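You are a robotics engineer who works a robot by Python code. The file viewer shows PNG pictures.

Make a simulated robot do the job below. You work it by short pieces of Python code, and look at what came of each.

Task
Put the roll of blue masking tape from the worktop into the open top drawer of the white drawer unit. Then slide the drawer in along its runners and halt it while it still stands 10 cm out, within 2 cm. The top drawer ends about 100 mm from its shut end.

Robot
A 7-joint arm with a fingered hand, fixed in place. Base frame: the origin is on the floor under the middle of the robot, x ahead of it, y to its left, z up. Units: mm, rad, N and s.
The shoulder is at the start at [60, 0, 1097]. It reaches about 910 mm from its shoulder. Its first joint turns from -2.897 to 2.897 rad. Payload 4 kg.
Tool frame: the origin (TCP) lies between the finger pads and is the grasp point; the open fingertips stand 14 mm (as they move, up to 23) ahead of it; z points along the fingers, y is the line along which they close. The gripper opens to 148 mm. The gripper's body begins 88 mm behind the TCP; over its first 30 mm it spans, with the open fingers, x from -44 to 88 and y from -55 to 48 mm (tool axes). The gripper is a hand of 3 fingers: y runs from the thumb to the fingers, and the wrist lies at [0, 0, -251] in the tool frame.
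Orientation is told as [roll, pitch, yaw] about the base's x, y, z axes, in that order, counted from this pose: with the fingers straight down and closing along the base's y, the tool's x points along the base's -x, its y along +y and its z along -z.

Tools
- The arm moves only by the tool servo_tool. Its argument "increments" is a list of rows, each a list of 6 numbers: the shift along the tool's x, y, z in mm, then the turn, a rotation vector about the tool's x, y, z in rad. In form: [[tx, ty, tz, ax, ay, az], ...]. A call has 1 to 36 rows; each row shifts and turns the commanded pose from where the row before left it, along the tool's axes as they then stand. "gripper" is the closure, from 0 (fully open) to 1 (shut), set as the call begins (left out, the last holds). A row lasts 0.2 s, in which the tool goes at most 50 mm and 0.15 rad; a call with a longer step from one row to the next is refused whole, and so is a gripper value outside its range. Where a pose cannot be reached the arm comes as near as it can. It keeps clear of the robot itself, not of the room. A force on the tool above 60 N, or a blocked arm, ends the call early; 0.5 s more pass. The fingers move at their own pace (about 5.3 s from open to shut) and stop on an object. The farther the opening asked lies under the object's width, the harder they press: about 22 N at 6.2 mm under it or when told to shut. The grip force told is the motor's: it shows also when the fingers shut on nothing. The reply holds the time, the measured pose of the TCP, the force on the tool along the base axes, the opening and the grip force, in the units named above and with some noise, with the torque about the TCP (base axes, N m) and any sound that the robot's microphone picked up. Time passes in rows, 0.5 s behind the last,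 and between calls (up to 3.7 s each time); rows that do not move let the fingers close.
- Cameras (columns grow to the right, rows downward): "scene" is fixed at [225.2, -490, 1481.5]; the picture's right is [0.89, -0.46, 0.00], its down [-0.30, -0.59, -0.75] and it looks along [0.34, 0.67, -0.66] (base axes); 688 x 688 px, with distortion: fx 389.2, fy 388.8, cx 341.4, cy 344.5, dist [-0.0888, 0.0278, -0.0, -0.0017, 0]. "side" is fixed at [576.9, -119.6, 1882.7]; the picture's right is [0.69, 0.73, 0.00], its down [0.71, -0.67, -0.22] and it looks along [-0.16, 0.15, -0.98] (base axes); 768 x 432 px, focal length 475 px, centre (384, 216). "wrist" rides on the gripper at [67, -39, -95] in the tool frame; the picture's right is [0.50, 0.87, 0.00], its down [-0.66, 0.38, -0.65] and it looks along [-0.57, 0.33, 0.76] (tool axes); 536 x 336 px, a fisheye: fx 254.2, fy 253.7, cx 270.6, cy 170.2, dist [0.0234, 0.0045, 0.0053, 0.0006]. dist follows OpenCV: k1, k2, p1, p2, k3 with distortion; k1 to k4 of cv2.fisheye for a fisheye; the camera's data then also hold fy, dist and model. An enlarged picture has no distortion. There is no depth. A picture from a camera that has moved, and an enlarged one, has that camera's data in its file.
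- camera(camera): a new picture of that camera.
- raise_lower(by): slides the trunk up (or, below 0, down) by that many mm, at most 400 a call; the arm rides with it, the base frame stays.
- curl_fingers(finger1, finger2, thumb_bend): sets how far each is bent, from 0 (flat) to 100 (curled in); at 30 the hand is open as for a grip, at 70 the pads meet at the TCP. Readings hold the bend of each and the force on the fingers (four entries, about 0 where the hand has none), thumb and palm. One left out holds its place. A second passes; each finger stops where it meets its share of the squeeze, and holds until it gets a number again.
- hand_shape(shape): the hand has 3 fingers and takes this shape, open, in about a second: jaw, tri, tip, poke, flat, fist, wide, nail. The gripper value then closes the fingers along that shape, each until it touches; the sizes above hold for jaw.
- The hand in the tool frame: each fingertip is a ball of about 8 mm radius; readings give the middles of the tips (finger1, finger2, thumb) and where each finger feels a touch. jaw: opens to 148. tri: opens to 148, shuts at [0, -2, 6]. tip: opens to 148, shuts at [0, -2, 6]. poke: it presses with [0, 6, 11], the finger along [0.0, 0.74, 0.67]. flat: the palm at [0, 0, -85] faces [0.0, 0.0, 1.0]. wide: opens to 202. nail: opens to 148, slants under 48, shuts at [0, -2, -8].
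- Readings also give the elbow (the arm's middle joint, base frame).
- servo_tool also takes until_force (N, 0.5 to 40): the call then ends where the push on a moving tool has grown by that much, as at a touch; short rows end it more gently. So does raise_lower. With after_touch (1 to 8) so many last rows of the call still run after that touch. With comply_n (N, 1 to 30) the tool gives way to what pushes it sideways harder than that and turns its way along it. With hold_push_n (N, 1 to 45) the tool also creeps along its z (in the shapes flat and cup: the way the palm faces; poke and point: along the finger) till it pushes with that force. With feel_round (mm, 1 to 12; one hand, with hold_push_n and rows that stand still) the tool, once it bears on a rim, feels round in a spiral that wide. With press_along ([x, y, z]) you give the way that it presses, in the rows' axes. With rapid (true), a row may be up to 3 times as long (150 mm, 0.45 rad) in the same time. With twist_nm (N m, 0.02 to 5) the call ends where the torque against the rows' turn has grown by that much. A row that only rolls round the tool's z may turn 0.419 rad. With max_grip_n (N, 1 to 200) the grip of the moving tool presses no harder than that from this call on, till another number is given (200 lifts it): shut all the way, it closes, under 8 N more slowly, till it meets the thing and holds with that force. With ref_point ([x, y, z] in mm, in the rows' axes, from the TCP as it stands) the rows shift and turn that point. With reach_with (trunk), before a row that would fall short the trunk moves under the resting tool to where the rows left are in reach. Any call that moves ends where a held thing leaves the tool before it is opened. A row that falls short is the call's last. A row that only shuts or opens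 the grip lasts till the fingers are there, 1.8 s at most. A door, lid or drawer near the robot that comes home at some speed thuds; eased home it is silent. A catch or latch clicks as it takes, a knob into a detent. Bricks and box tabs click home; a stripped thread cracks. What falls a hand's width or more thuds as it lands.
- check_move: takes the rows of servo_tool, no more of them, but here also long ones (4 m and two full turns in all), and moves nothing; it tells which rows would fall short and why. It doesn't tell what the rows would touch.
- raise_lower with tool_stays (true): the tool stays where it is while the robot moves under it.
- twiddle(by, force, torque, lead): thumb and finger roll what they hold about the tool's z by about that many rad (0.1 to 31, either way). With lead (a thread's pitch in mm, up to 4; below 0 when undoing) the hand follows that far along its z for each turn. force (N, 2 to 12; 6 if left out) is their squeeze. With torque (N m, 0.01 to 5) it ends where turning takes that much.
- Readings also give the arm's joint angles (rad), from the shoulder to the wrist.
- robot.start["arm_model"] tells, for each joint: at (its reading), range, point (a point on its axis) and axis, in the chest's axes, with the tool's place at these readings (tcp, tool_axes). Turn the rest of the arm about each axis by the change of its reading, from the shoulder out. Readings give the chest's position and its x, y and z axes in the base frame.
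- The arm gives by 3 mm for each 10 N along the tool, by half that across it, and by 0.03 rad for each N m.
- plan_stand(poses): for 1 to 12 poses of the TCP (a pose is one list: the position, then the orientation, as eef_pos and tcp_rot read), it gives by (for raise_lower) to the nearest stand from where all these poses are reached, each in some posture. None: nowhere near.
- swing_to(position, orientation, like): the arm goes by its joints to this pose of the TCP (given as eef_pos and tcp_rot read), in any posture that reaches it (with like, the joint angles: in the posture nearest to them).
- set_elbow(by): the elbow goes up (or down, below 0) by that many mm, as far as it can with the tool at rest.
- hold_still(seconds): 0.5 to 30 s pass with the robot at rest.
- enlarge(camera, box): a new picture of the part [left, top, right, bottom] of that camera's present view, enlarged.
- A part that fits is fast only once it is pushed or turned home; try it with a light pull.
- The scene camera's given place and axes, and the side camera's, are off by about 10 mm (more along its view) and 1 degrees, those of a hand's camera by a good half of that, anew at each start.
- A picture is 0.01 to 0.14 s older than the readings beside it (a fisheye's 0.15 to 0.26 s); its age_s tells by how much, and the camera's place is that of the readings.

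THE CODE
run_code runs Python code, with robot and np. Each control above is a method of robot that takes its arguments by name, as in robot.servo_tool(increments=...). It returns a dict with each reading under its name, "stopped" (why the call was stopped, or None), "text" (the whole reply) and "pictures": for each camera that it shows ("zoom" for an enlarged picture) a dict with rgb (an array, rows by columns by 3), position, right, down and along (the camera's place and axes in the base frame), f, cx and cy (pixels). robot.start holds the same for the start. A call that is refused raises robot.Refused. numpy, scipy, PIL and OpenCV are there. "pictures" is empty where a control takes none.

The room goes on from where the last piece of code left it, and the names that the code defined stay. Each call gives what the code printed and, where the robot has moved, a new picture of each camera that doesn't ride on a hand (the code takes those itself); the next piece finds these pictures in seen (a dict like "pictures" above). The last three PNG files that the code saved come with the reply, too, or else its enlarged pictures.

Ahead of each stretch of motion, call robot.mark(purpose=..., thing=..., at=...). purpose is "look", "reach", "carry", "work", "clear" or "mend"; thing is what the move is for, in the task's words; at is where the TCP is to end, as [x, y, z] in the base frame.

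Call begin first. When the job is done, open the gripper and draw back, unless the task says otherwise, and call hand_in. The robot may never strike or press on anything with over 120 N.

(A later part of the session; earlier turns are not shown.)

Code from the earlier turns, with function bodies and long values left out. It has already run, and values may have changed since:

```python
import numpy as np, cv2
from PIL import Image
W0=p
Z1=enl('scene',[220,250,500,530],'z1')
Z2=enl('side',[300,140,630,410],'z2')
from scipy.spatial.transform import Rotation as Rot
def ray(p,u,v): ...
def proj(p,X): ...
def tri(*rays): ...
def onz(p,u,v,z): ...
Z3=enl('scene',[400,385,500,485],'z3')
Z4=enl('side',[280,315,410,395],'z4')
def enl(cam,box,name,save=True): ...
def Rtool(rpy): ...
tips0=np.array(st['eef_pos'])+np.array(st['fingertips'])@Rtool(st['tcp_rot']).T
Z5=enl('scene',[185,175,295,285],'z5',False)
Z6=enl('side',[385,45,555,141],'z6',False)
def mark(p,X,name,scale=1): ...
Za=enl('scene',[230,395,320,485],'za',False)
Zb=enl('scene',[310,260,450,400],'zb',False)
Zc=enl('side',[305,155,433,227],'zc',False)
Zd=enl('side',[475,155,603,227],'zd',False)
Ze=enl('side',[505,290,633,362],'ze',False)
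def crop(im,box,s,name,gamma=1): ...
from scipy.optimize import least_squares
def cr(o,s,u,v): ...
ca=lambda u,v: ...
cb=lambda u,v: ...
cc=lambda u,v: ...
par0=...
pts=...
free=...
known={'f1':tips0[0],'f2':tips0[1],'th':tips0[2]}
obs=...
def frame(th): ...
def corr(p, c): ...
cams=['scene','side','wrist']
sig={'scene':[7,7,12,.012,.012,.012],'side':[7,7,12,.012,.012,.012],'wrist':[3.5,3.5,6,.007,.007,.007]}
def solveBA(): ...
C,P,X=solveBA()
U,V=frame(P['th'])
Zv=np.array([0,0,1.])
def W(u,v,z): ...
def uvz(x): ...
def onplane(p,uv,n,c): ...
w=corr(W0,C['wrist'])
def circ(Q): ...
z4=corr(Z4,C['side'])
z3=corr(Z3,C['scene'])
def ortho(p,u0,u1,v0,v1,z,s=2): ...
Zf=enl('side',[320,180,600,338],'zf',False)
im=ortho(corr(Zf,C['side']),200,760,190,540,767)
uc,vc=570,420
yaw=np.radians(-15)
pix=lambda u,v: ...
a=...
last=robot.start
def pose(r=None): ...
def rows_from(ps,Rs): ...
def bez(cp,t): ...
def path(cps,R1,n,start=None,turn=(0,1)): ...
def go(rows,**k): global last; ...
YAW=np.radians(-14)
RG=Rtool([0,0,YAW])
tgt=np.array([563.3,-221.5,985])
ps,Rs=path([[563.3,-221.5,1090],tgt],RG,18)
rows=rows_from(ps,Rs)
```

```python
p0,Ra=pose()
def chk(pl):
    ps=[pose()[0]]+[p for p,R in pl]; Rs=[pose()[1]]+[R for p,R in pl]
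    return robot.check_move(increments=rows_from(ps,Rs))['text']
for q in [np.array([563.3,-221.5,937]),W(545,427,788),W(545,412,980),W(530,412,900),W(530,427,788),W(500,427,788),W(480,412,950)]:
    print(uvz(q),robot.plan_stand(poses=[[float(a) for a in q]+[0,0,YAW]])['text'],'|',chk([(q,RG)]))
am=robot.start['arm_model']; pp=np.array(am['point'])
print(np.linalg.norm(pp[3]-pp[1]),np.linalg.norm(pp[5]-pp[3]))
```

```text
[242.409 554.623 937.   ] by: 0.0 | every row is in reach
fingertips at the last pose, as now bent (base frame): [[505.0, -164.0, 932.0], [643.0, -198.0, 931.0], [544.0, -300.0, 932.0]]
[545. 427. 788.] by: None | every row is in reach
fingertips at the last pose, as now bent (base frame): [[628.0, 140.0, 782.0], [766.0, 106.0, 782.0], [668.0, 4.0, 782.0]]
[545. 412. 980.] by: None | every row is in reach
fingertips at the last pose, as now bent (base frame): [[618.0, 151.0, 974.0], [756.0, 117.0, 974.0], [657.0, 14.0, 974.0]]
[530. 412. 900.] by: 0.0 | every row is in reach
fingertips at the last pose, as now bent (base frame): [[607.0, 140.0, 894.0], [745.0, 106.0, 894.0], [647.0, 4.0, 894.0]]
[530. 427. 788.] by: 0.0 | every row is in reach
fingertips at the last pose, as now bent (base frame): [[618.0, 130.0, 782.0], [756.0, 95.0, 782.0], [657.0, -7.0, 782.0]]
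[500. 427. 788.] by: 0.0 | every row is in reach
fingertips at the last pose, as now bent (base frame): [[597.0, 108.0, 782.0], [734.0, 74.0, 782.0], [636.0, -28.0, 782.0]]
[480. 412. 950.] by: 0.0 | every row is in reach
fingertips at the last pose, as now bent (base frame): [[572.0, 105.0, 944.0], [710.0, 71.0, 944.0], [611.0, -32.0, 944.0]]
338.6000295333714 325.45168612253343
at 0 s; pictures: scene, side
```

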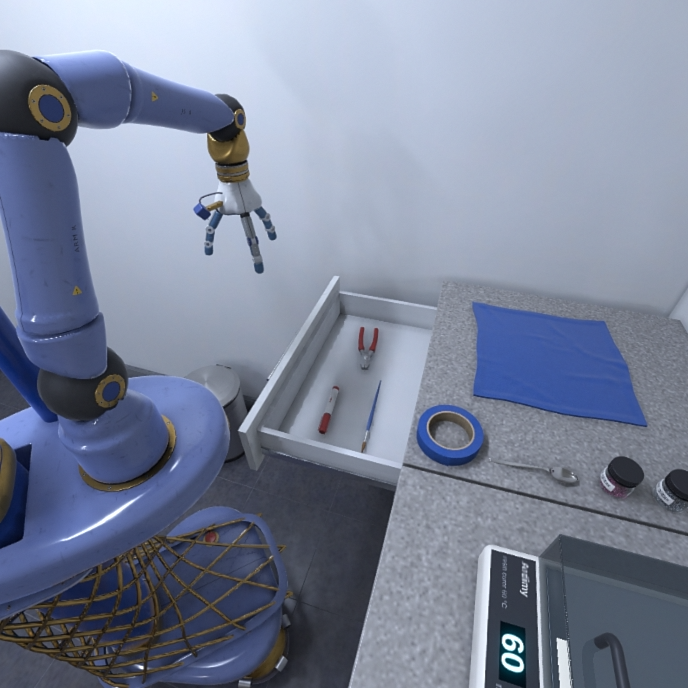

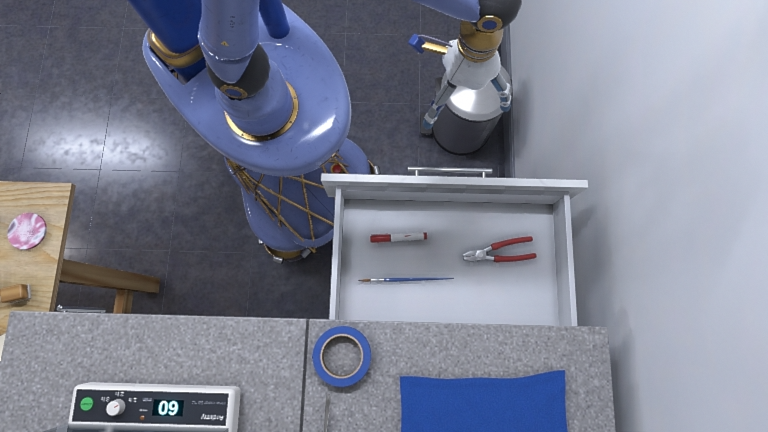

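```python
robot.mark(purpose='reach',thing='roll of blue masking tape',at=[563.3,-221.5,937])
go(rows)
r1=last
W1=robot.camera(camera='wrist')['pictures']['wrist']
def tipsof(r): return np.array(r['eef_pos'])+np.array(r['fingertips'])@Rtool(r['tcp_rot']).T
tips1=tipsof(r1)
ring=np.array([[563.3+55.7*np.cos(a),-221.5+55.7*np.sin(a),934.8] for a in np.linspace(0,2*np.pi,13)])
mark(corr(W1,C['wrist']),np.r_[tips1,ring],'a',2)
Z7=enl('scene',[385,345,525,485],'b',False); mark(corr(Z7,C['scene']),np.r_[tips1,ring],'b')
Z8=enl('side',[255,300,433,400],'c',False); mark(corr(Z8,C['side']),np.r_[tips1,ring],'c')
```

```text
time: 4.0
eef_pos: [564.2, -221.9, 983.8]
tcp_rot: [0.0, 0.002, -0.243]
force: [0.1, 0.4, 0.5]
torque: [-0.03, 0.0, -0.01]
gripper_width: 147.8
grip_force: 0.1
shape: jaw
bend: [30.0, 30.0, 30.0]
finger forces: [0.0, 0.0, 0.1, 0.0, 0.1, 0.0]
fingertips: [[70.8, 41.2, 5.5], [-71.0, 40.7, 6.3], [0.3, -81.2, 6.2]]
joint angles: [0.194, 0.71, -0.363, 1.311, 0.255, 1.166, -1.904]
elbow: [296.0, -60.4, 1331.8]
joints allow a turn about the tool's z of: [5.411, -1.745]
trunk travel left (down, up): [-532.0, 58.0]
chest position: [0.8, 0.2, 1097.2]
chest axes: [[1.0, 0.0, -0.0001], [0.0, 1.0, -0.0001], [0.0001, 0.0001, 1.0]]
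uvz [242.763 555.542 983.8  ]
at 4 s; pictures: scene, side, a.png, b.png, c.png
```

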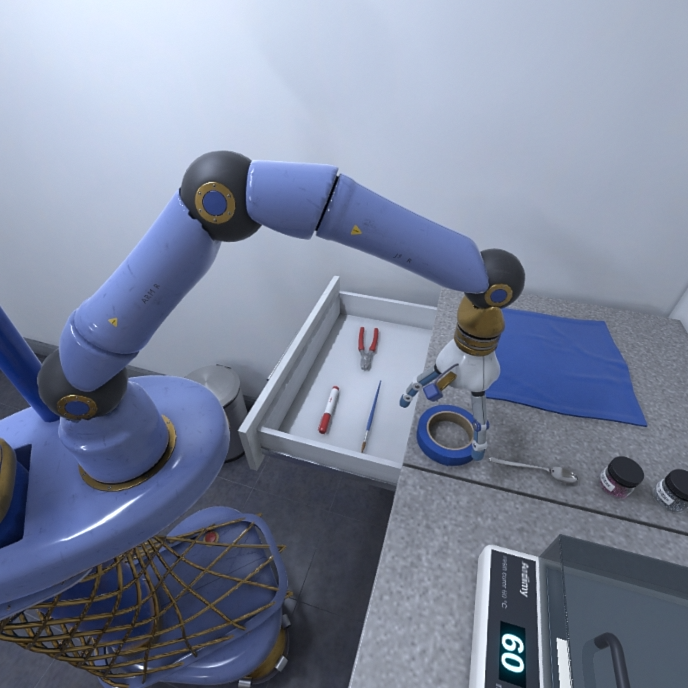

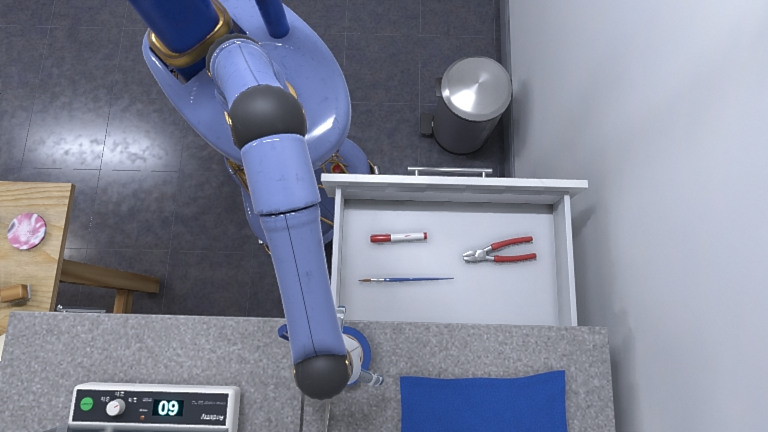

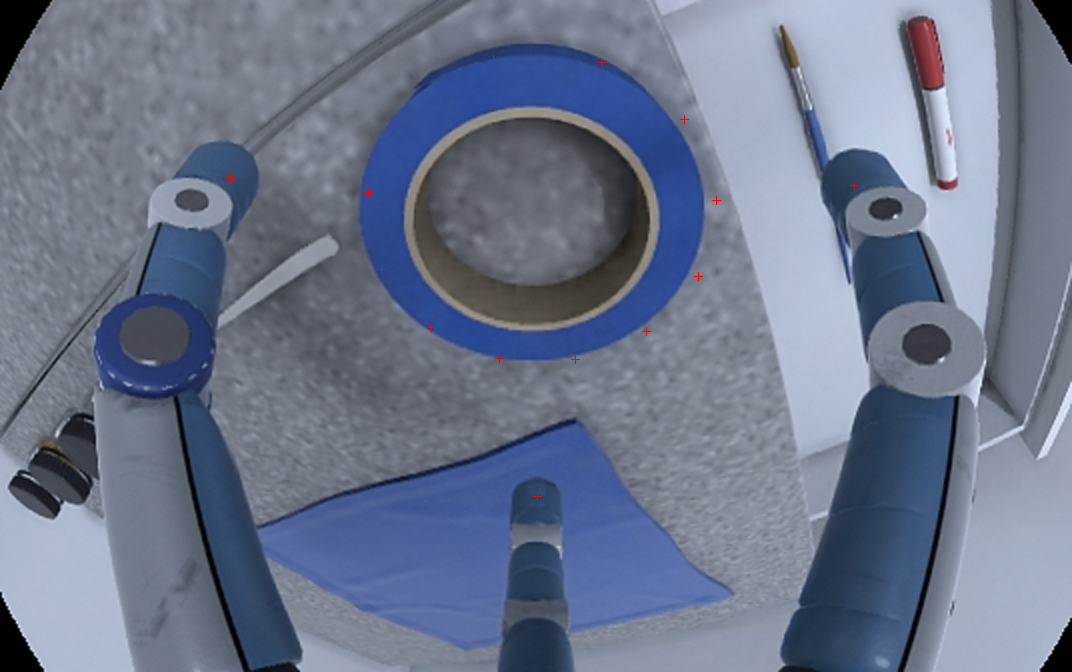

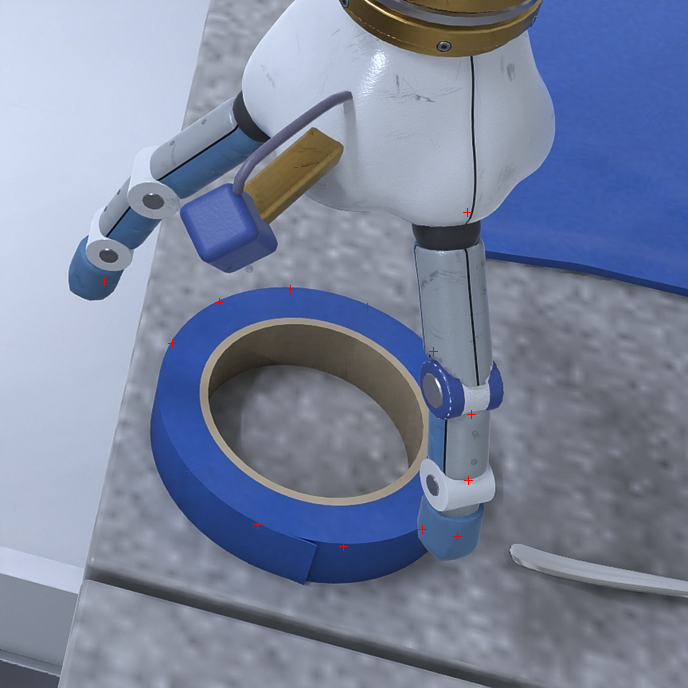

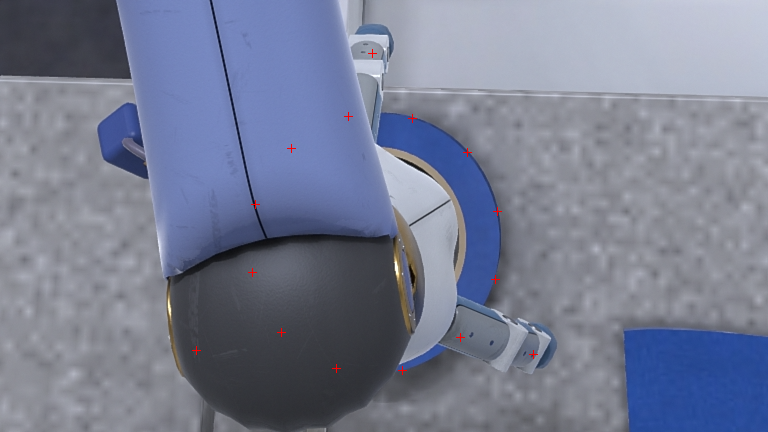

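```python
h=lambda u,v:((u+.5)/2-.5,(v+.5)/2-.5)
w1=corr(W1,C['wrist'])
core=[(404,215),(531,106),(659,215),(531,330)]
cW,rW=circ(np.array([onz(w1,*h(*q),934.8) for q in core])); print(cW,rW)
print(circ(np.array([onz(z4,*q,934.8) for q in [(251,222),(368,102),(482,222),(364,342)]])))
cS,rS=circ(np.array([onz(z3,*q,934.8) for q in [(180,280),(310,177),(505,335),(372,439)]])); print(cS,rS,proj(z3,np.r_[cS,934.8]))
tw=proj(w1,np.r_[cW,934.8])[0]
obs=[o for o in obs if not(o[0]=='scene' and o[2]=='tape')]
known.update({'f1b':tips1[0],'f2b':tips1[1],'thb':tips1[2]})
free['clotha']=[880,72,917]
obs+=[('scene',Z3,'tape',tuple(proj(z3,np.r_[cS,934.8])[0]),2),('wrist',W1,'tape',tuple(tw),1),('wrist',W1,'clothb',h(578,422),1.2),('wrist',W1,'bhair',h(782,24),1),
('wrist',W1,'fIT',h(1038,458),1),('wrist',W1,'btip',h(850,282),1.2),('wrist',W1,'clotha',h(732,595),1.2),('scene',Z1,'clotha',(612,127),1.5),('side',Z2,'clotha',(544,368),1.2),
('scene',Z7,'f1b',(97,274),5),('scene',Z7,'thb',(449,531),5),('side',Z8,'f1b',(373,45),4),('side',Z8,'f2b',(536,345),4)]
C,P,X=solveBA(); U,V=frame(P['th'])
```

```text
[ 563.873 -224.635] 40.21807487114858
(array([ 563.162, -221.592]), np.float64(40.87364253190869))
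[ 563.882 -220.549] 40.79689527328729 [[340.855 302.138]]
cost 11.439729388736602 152
scene [-7.543  1.967 -8.996 -0.001 -0.     0.009]
side [-4.533 -0.26  -2.44  -0.002  0.002  0.003]
wrist [-0.129 -1.195  2.274 -0.002  0.01  -0.006]
{'th': (0.784, 0.002), 'u0': (172.5, 1.2), 'u1': (769.0, 1.9), 'vo': (169.8, 1.3), 'vi': (186.4, 1.3), 'zt': (864.7, 1.5), 'zb': (723.8, 2.1), 'ub0': (215.4, 1.3), 'ub1': (726.6, 2.1), 'vb': (199.2, 1.3), 'zbt': (834.0, 1.8), 'zf': (758.1, 2.2), 'uw0': (170.2, 1.6), 'uw1': (768.7, 2.0), 'vw': (489.5, 1.2), 'zw': (908.6, 1.9), 'zwb': (872.4, 3.4), 'uh0': (371.3, 1.5), 'uh1': (572.0, 1.9), 'vh': (130.6, 1.6), 'zh': (793.5, 3.4)}
pivot [619.117 150.255 772.535] uv 544.6 330.5
btip [615.175  67.287 759.548] uv 483.3 386.5
tape [ 564.386 -224.296  934.412] uv 241.5 557.2
clothb [ 670.31  -170.663  914.748] uv 354.4 594.0
ph1 [677.129 268.234 765.327] uv 669.0 287.9
ph2 [710.486 244.899 765.41 ] uv 676.2 328.0
bhair [464.111 -99.191 764.627] uv 258.8 397.8
clotha [885.368  71.375 912.343] uv 677.6 574.3
at 4 s; pictures: none, as the robot has not moved
```

```python
g=np.array([564.3,-224.0,935.5])
robot.mark(purpose='reach',thing='roll of blue masking tape',at=[float(a) for a in g])
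go(rows_from(*path([g+[0,0,20],g],RG,6)),gripper=0.1)
go([[0]*6]*3,gripper=0.4,max_grip_n=15)
r2=last
W2=robot.camera(camera='wrist')['pictures']['wrist']; mark(corr(W2,C['wrist']),tipsof(r2),'a',2)
Z9=enl('scene',[385,355,515,485],'b')
```

```text
time: 5.7
eef_pos: [564.5, -224.0, 936.7]
tcp_rot: [0.0, 0.002, -0.243]
force: [-0.1, 0.8, -0.9]
torque: [0.0, -0.04, -0.01]
gripper_width: 129.3
grip_force: 0.1
shape: jaw
bend: [34.0, 34.0, 35.0]
finger forces: [0.0, 0.0, 0.0, 0.0, 0.1, 0.0]
fingertips: [[64.0, 36.7, 5.1], [-63.3, 37.0, 5.0], [0.6, -73.9, 6.9]]
joint angles: [0.208, 0.768, -0.339, 1.36, 0.267, 1.058, -1.916]
elbow: [308.9, -64.8, 1317.8]
joints allow a turn about the tool's z of: [5.411, -1.745]
trunk travel left (down, up): [-532.0, 58.0]
chest position: [0.8, 0.1, 1097.2]
chest axes: [[1.0, 0.0, -0.0001], [0.0, 1.0, 0.0], [0.0001, 0.0, 1.0]]
uvz [241.8   557.108 936.7  ]
time: 7.2
eef_pos: [564.4, -224.0, 937.0]
tcp_rot: [-0.002, 0.002, -0.245]
force: [0.0, -1.1, 1.1]
mean force: [0.13, 0.12, 0.32]
torque: [-0.08, 0.0, -0.01]
gripper_width: 103.7
grip_force: 14.6
shape: jaw
bend: [43.0, 43.0, 43.0]
finger forces: [11.1, 11.0, 0.1, 0.0, 10.5, 0.0]
fingertips: [[50.5, 29.1, 6.3], [-50.6, 28.3, 5.4], [0.1, -62.3, 6.9]]
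touch: [[47.1, 24.8, 6.2], [-45.9, 25.9, 5.6], [-1.0, -57.4, 4.7]]
joint angles: [0.206, 0.768, -0.339, 1.361, 0.265, 1.058, -1.915]
elbow: [308.9, -64.8, 1317.8]
joints allow a turn about the tool's z of: [5.411, -1.745]
trunk travel left (down, up): [-532.0, 58.0]
chest position: [0.8, 0.1, 1097.2]
chest axes: [[1.0, 0.0, -0.0001], [0.0, 1.0, 0.0], [0.0001, 0.0, 1.0]]
uvz [241.729 557.037 937.   ]
at 7 s; pictures: scene, side, a.png, b.png
```

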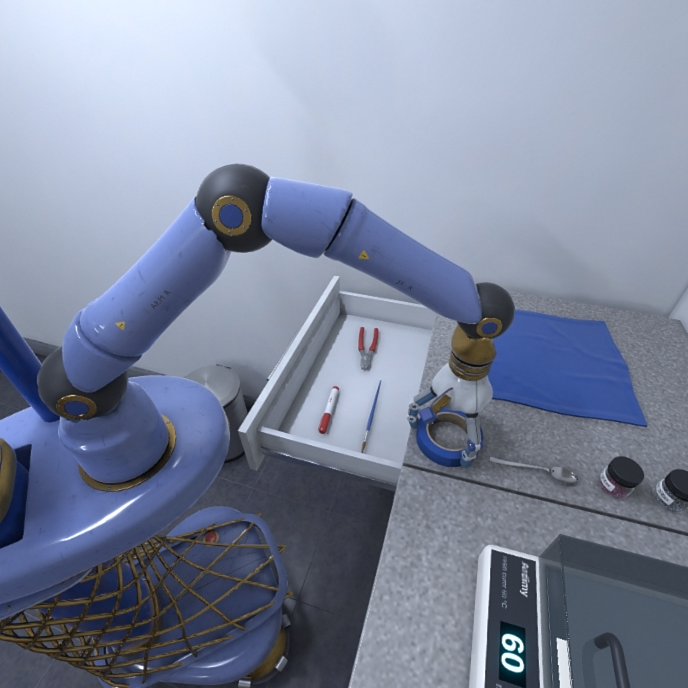

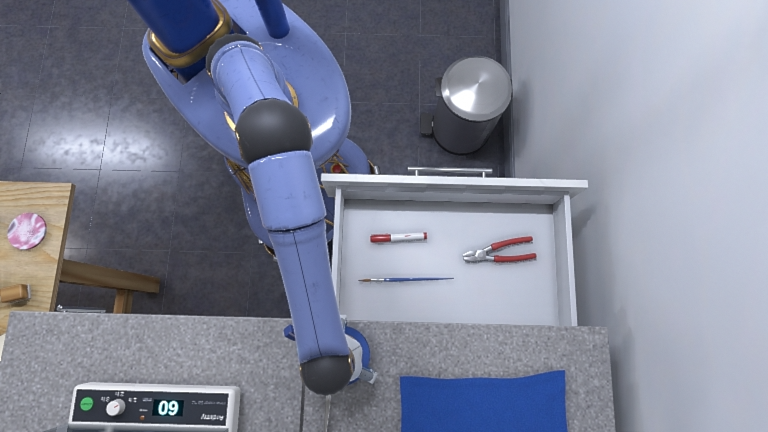

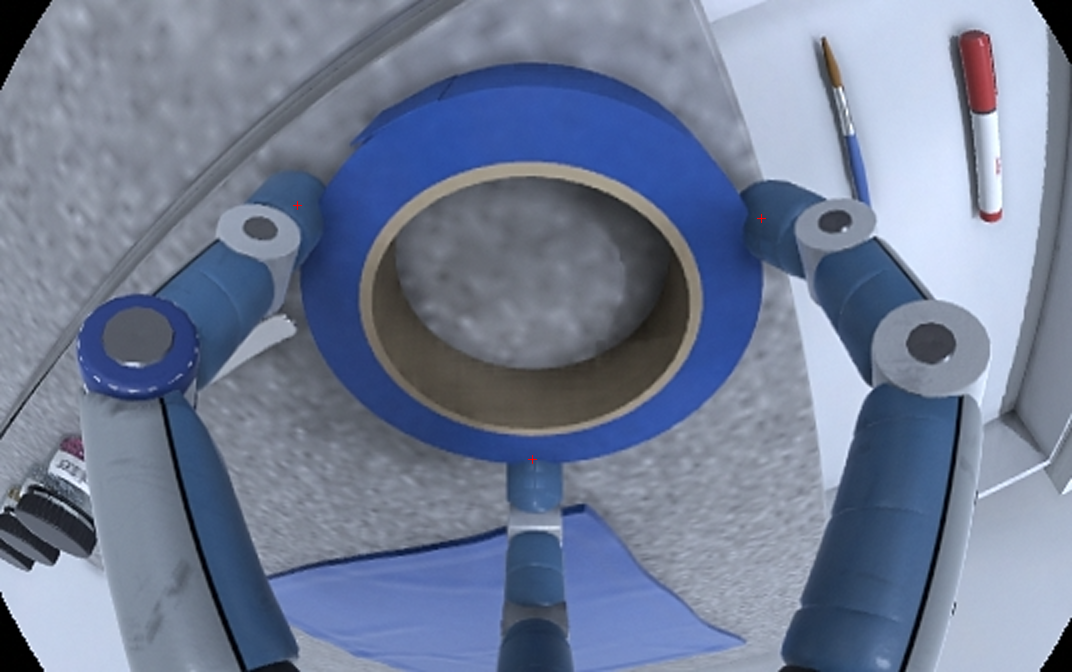

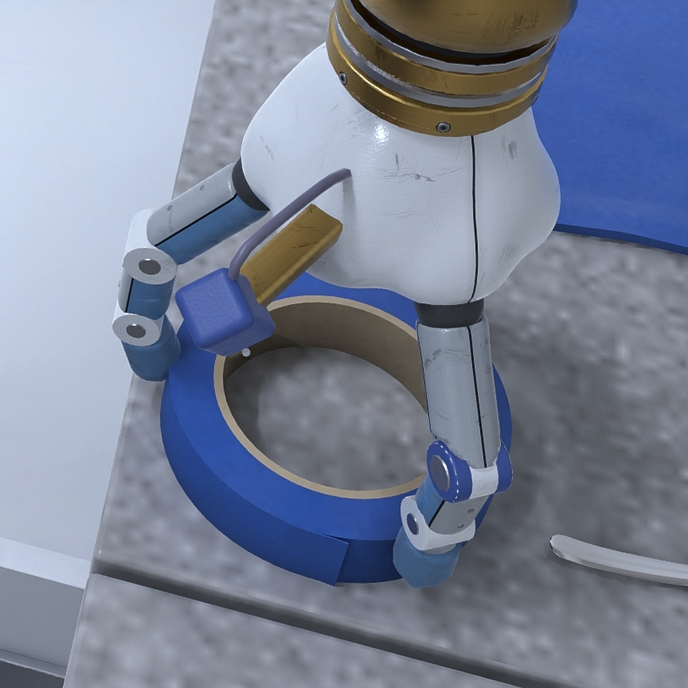

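```python
def core_edge(p):
    im=p['rgb'].astype(float); b=im[...,2]-im[...,0]
    return b
from scipy.ndimage import map_coordinates
def core_pts(p,c,rmin,rmax):
    b=core_edge(p); out=[]
    for a in np.linspace(0,2*np.pi,48,endpoint=False):
        rr=np.arange(rmin,rmax,.25); x=c[0]+rr*np.cos(a); y=c[1]+rr*np.sin(a)
        s=map_coordinates(b,[y,x],order=1)
        i=np.argmax(s>55)
        if i>0: out.append((x[i],y[i]))
    return out
e1=core_pts(W1,(265,109),30,80); e2=core_pts(W2,(265,149),40,100)
w1=corr(W1,C['wrist']); w2=corr(W2,C['wrist'])
for z in (930,932,934,936,938,940):
    print(z,circ(np.array([onz(w1,*q,z) for q in e1])),circ(np.array([onz(w2,*q,z) for q in e2])), circ(np.array([onz(w2,*h(*q),z) for q in [(301,285),(531,463),(763,285),(535,84)]]))[1])
Z10=enl('scene',[445,430,495,480],'b',False)
mark(corr(Z10,C['scene']),np.r_[tipsof(r2)],'b')
```

```text
930 (array([ 566.979, -223.788]), np.float64(42.2315912174222)) (array([ 568.974, -224.408]), np.float64(43.892345219268336)) 59.03545161998917
932 (array([ 565.927, -224.064]), np.float64(41.65503743326149)) (array([ 567.39, -224.82]), np.float64(43.00290818452844)) 57.83915379695502
934 (array([ 564.874, -224.339]), np.float64(41.07848364911277)) (array([ 565.805, -225.233]), np.float64(42.11347114978895)) 56.64285597392138
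936 (array([ 563.822, -224.614]), np.float64(40.50192986496281)) (array([ 564.221, -225.645]), np.float64(41.22403411503895)) 55.446558150886105
938 (array([ 562.769, -224.89 ]), np.float64(39.92537608080298)) (array([ 562.637, -226.058]), np.float64(40.33459708029154)) 54.25026032785446
940 (array([ 561.717, -225.165]), np.float64(39.34882229665208)) (array([ 561.052, -226.471]), np.float64(39.44516004554975)) 53.05396250482622
at 7 s; pictures: b.png
```

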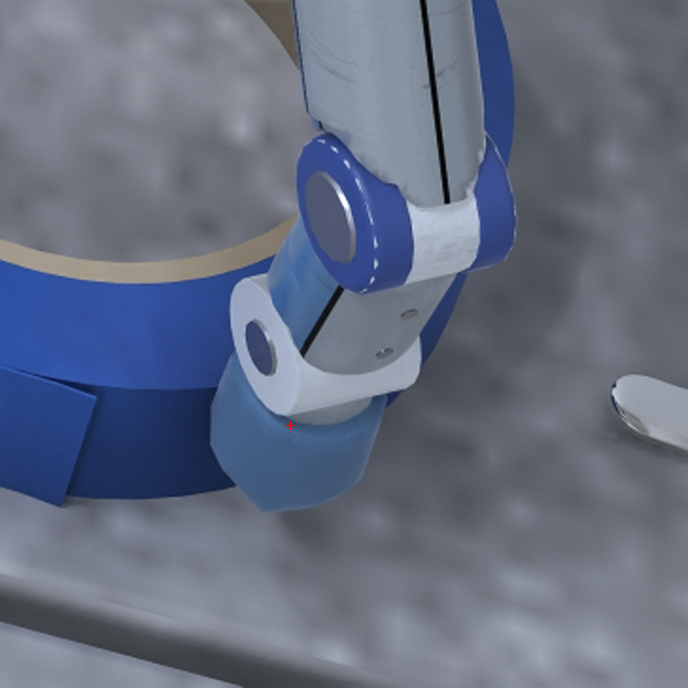

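```python
ps,Rs=path([W(241.7,557,1030),W(300,400,1010),W(543,390,1000),W(543,415,900),W(543,423,812)],RG,24)
Q=np.array([uvz(p) for p in ps]); 
clr=np.hypot(np.maximum(489.5-(Q[:,1]+56),0),np.maximum(Q[:,2]-26-911,0))
print(np.c_[Q,clr].round(0))
rows=rows_from(ps,Rs); t=robot.check_move(increments=rows)['text']; print(t)
assert 'every row' in t and clr[4:].min()>9
robot.mark(purpose='carry',thing='roll of blue masking tape',at=[float(a) for a in W(543,425,785)])
go(rows)
r3=last
W3=robot.camera(camera='wrist')['pictures']['wrist']
ring=np.array([W(543,425,759)+[56*np.cos(a),56*np.sin(a),0] for a in np.linspace(0,2*np.pi,25)])
mark(corr(W3,C['wrist']),ring,'a',2)
Z11=enl('scene',[330,260,470,400],'b',False); mark(corr(Z11,C['scene']),ring,'b')
Z12=enl('side',[400,230,600,343],'c',False); mark(corr(Z12,C['side']),ring,'c')
```

```text
[[ 242.  557.  937.    0.]
 [ 242.  557.  939.    2.]
 [ 242.  556.  947.   10.]
 [ 243.  553.  958.   21.]
 [ 247.  546.  970.   33.]
 [ 255.  535.  982.   45.]
 [ 268.  519.  991.   54.]
 [ 284.  503.  997.   60.]
 [ 304.  486. 1000.   63.]
 [ 327.  470. 1000.   63.]
 [ 352.  455.  997.   60.]
 [ 379.  442.  993.   56.]
 [ 407.  431.  986.   49.]
 [ 434.  422.  976.   40.]
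 [ 461.  416.  963.   32.]
 [ 486.  412.  948.   24.]
 [ 507.  411.  929.   23.]
 [ 523.  412.  909.   22.]
 [ 533.  414.  887.   20.]
 [ 539.  417.  866.   17.]
 [ 542.  419.  848.   15.]
 [ 543.  421.  833.   13.]
 [ 543.  422.  822.   11.]
 [ 543.  423.  814.   11.]
 [ 543.  423.  812.   10.]]
every row is in reach
fingertips at the last pose, as now bent (base frame): [[641.0, 125.0, 807.0], [740.0, 100.0, 807.0], [668.0, 24.0, 806.0]]
time: 12.4
eef_pos: [683.3, 83.8, 811.9]
tcp_rot: [0.002, -0.004, -0.245]
force: [0.3, 1.4, -1.5]
torque: [0.01, 0.04, 0.02]
gripper_width: 103.7
grip_force: 15.3
shape: jaw
bend: [43.0, 43.0, 42.0]
finger forces: [10.3, 9.2, 0.0, 0.0, 14.3, 0.0]
fingertips: [[52.4, 26.2, 5.4], [-50.3, 24.9, 6.6], [0.2, -65.5, 6.4]]
touch: [[47.0, 23.3, 5.7], [-47.1, 22.3, 5.9], [-1.4, -60.2, 3.5]]
joint angles: [-0.237, 1.206, -0.248, 0.876, 0.264, 1.077, -1.306]
elbow: [379.4, 68.4, 1182.4]
joints allow a turn about the tool's z of: [4.538, -1.92]
trunk travel left (down, up): [-532.0, 58.0]
chest position: [0.4, -0.7, 1095.4]
chest axes: [[1.0, 0.0, -0.0003], [0.0, 1.0, -0.0001], [0.0003, 0.0001, 1.0]]
uvz [543.204 422.908 811.9  ]
at 12 s; pictures: scene, side, a.png, b.png, c.png
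```

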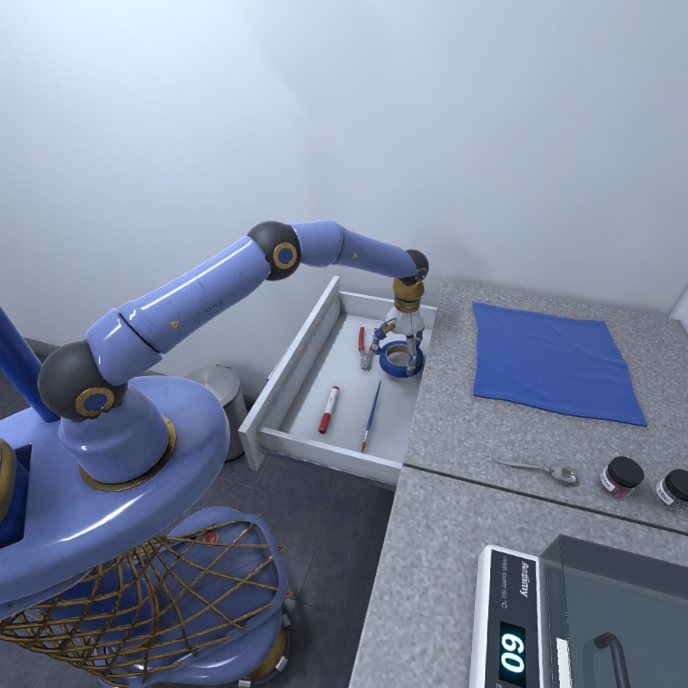

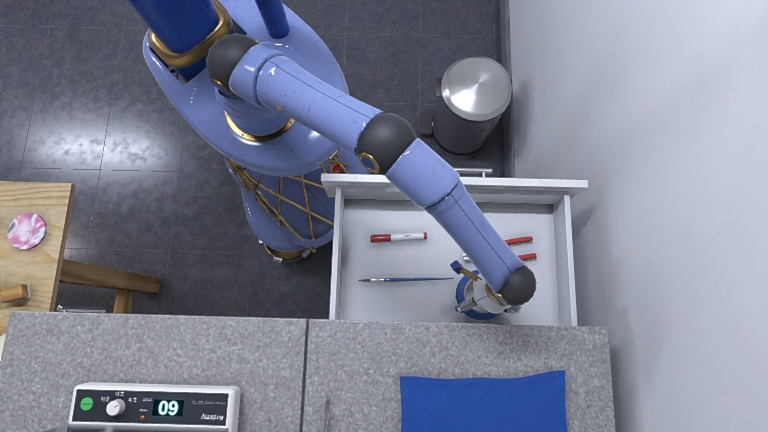

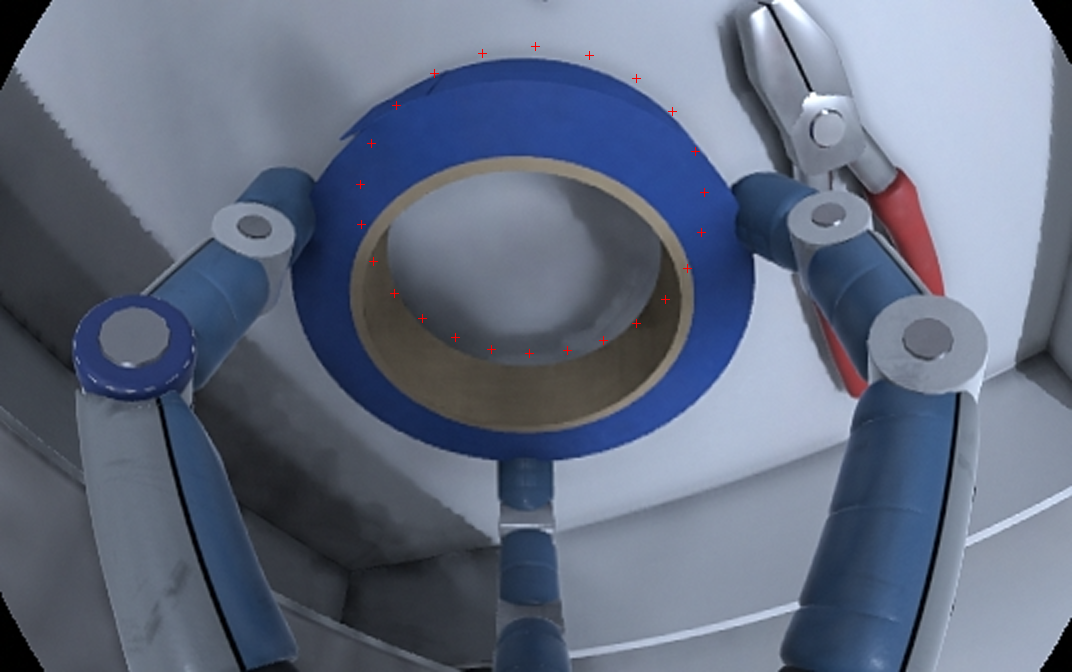

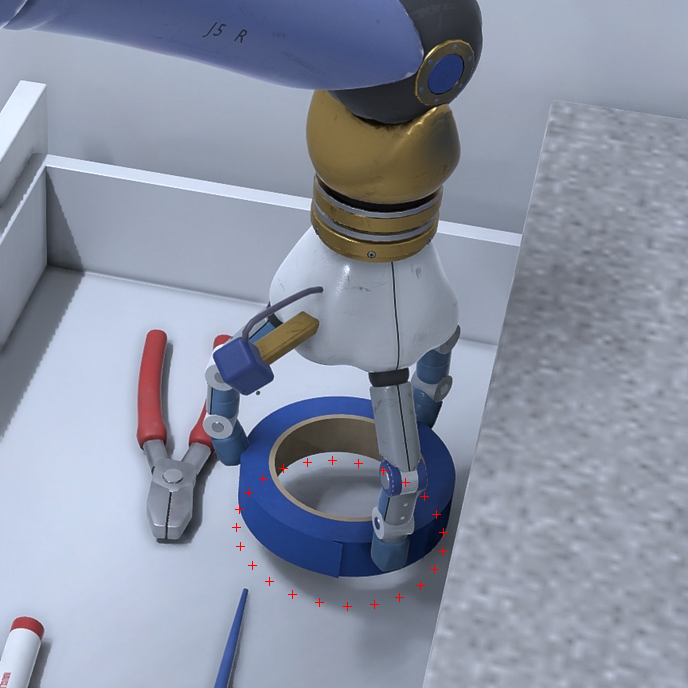

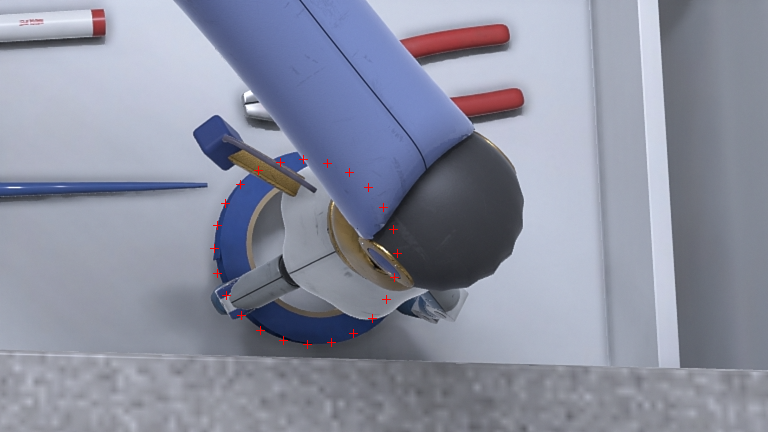

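```python
p0,Ra=pose()
zs=[807,802,797,793,790,788,786,784.5,783,781.5,780,778.5,777]
ps=[p0]+[W(543.2+2*min(1,(i+1)/4),422.9+3.6*min(1,(i+1)/4),z) for i,z in enumerate(zs)]
rows=rows_from(ps,[Ra]*len(ps)); t=robot.check_move(increments=rows)['text']; print(t); assert 'every row' in t
go(rows,until_force=4)
r4=last
W4=robot.camera(camera='wrist')['pictures']['wrist']; mark(corr(W4,C['wrist']),tipsof(r4),'a',2)
Z11=enl('scene',[345,305,440,400],'b')
```

```text
every row is in reach
fingertips at the last pose, as now bent (base frame): [[644.0, 122.0, 772.0], [743.0, 96.0, 772.0], [672.0, 21.0, 771.0]]
time: 14.9
eef_pos: [688.1, 85.6, 787.6]
tcp_rot: [0.0, -0.003, -0.243]
force: [0.0, -0.3, 0.6]
torque: [-0.05, 0.1, 0.01]
gripper_width: 103.6
grip_force: 14.8
shape: jaw
bend: [43.0, 44.0, 42.0]
finger forces: [10.2, 8.4, 0.0, 0.0, 14.1, 0.0]
fingertips: [[51.7, 24.4, 6.4], [-50.7, 23.3, 7.5], [0.1, -66.5, 7.4]]
touch: [[48.2, 21.0, 5.4], [-45.6, 22.1, 7.1], [-1.1, -60.8, 4.1]]
joint angles: [-0.227, 1.274, -0.239, 0.817, 0.262, 1.07, -1.299]
elbow: [386.2, 63.9, 1162.3]
joints allow a turn about the tool's z of: [4.538, -1.92]
trunk travel left (down, up): [-532.0, 58.0]
chest position: [0.2, -0.7, 1095.4]
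chest axes: [[1.0, 0.0, -0.0001], [0.0, 1.0, -0.0001], [0.0001, 0.0001, 1.0]]
stopped in row 10: the force on the tool changed by as much as was asked; the commanded pose now lies on the row's line, as far along as the tool got
uvz [547.875 425.02  787.6  ]
at 15 s; pictures: scene, side, a.png, b.png
```

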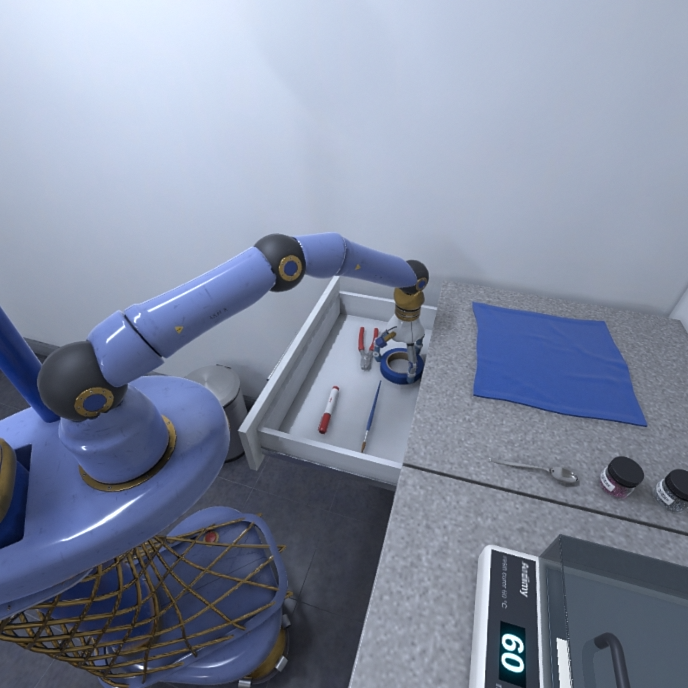

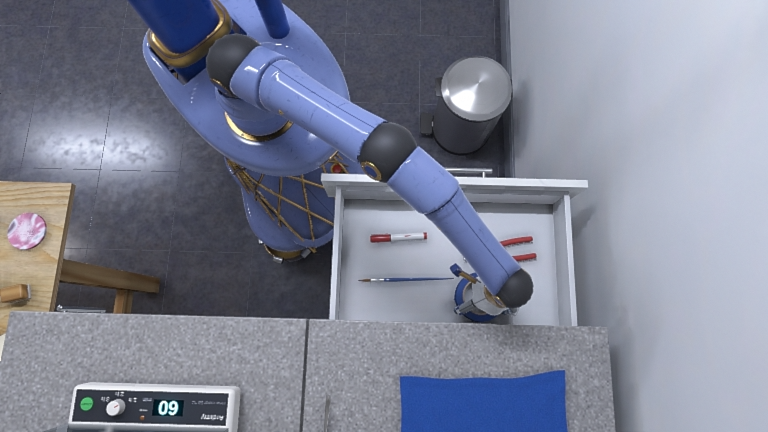

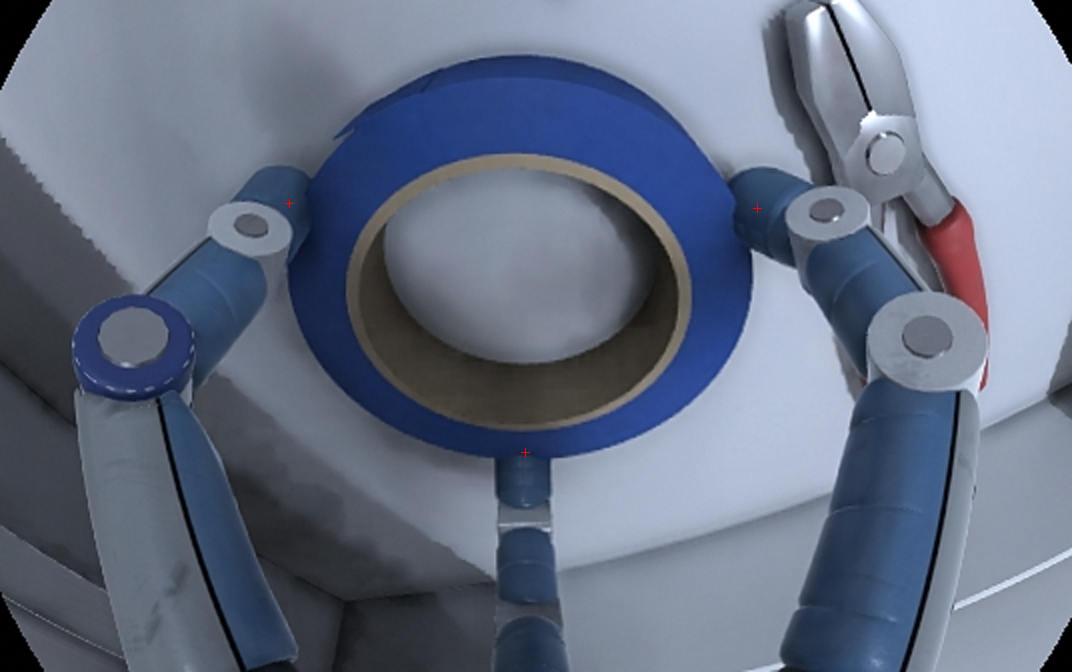

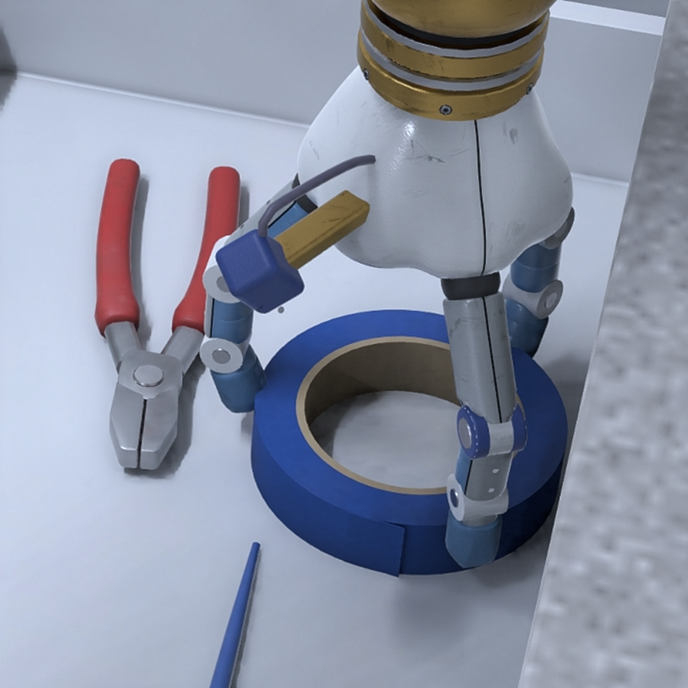

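```python
e=W(541,421,835)
robot.mark(purpose='clear',thing='roll of blue masking tape',at=[float(a) for a in e])
rows=[[0]*6]*2+rows_from(*path([W(544,428,805),e],RG,5))
go(rows,gripper=0.13)
r5=last
W5=robot.camera(camera='wrist')['pictures']['wrist']; mark(corr(W5,C['wrist']),tipsof(r5),'a',2)
Z11=enl('scene',[345,305,440,400],'b')
Z13=enl('side',[20,275,148,347],'c')
w=corr(W0,C['wrist'])
for q in [(281,395),(268,440)]: print('panel outer edge',uvz(onplane(w,ca(*q),U,770)))
for q in [(251,398),(246,412)]: print('panel inner edge',uvz(onplane(w,ca(*q),U,752)))
```

```text
time: 17.6
eef_pos: [680.6, 83.1, 834.2]
tcp_rot: [0.003, -0.006, -0.246]
force: [-0.6, 0.4, 0.3]
torque: [0.0, 0.01, 0.0]
gripper_width: 127.7
grip_force: 0.1
shape: jaw
bend: [35.0, 35.0, 35.0]
finger forces: [0.0, 0.0, 0.1, 0.0, 0.0, 0.0]
fingertips: [[61.6, 35.1, 5.9], [-62.1, 36.4, 5.4], [0.7, -73.0, 5.9]]
joint angles: [-0.234, 1.148, -0.239, 0.922, 0.248, 1.086, -1.307]
elbow: [374.6, 65.8, 1202.8]
joints allow a turn about the tool's z of: [4.538, -1.92]
trunk travel left (down, up): [-532.0, 58.0]
chest position: [0.1, -0.7, 1095.4]
chest axes: [[1.0, 0.0, 0.0], [0.0, 1.0, -0.0001], [0.0, 0.0001, 1.0]]
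uvz [540.797 421.498 834.2  ]
panel outer edge [770.    541.674 803.301]
panel outer edge [770.    537.883 829.76 ]
panel inner edge [752.    538.568 820.195]
panel inner edge [752.    537.864 828.231]
at 18 s; pictures: scene, side, a.png, b.png, c.png
```

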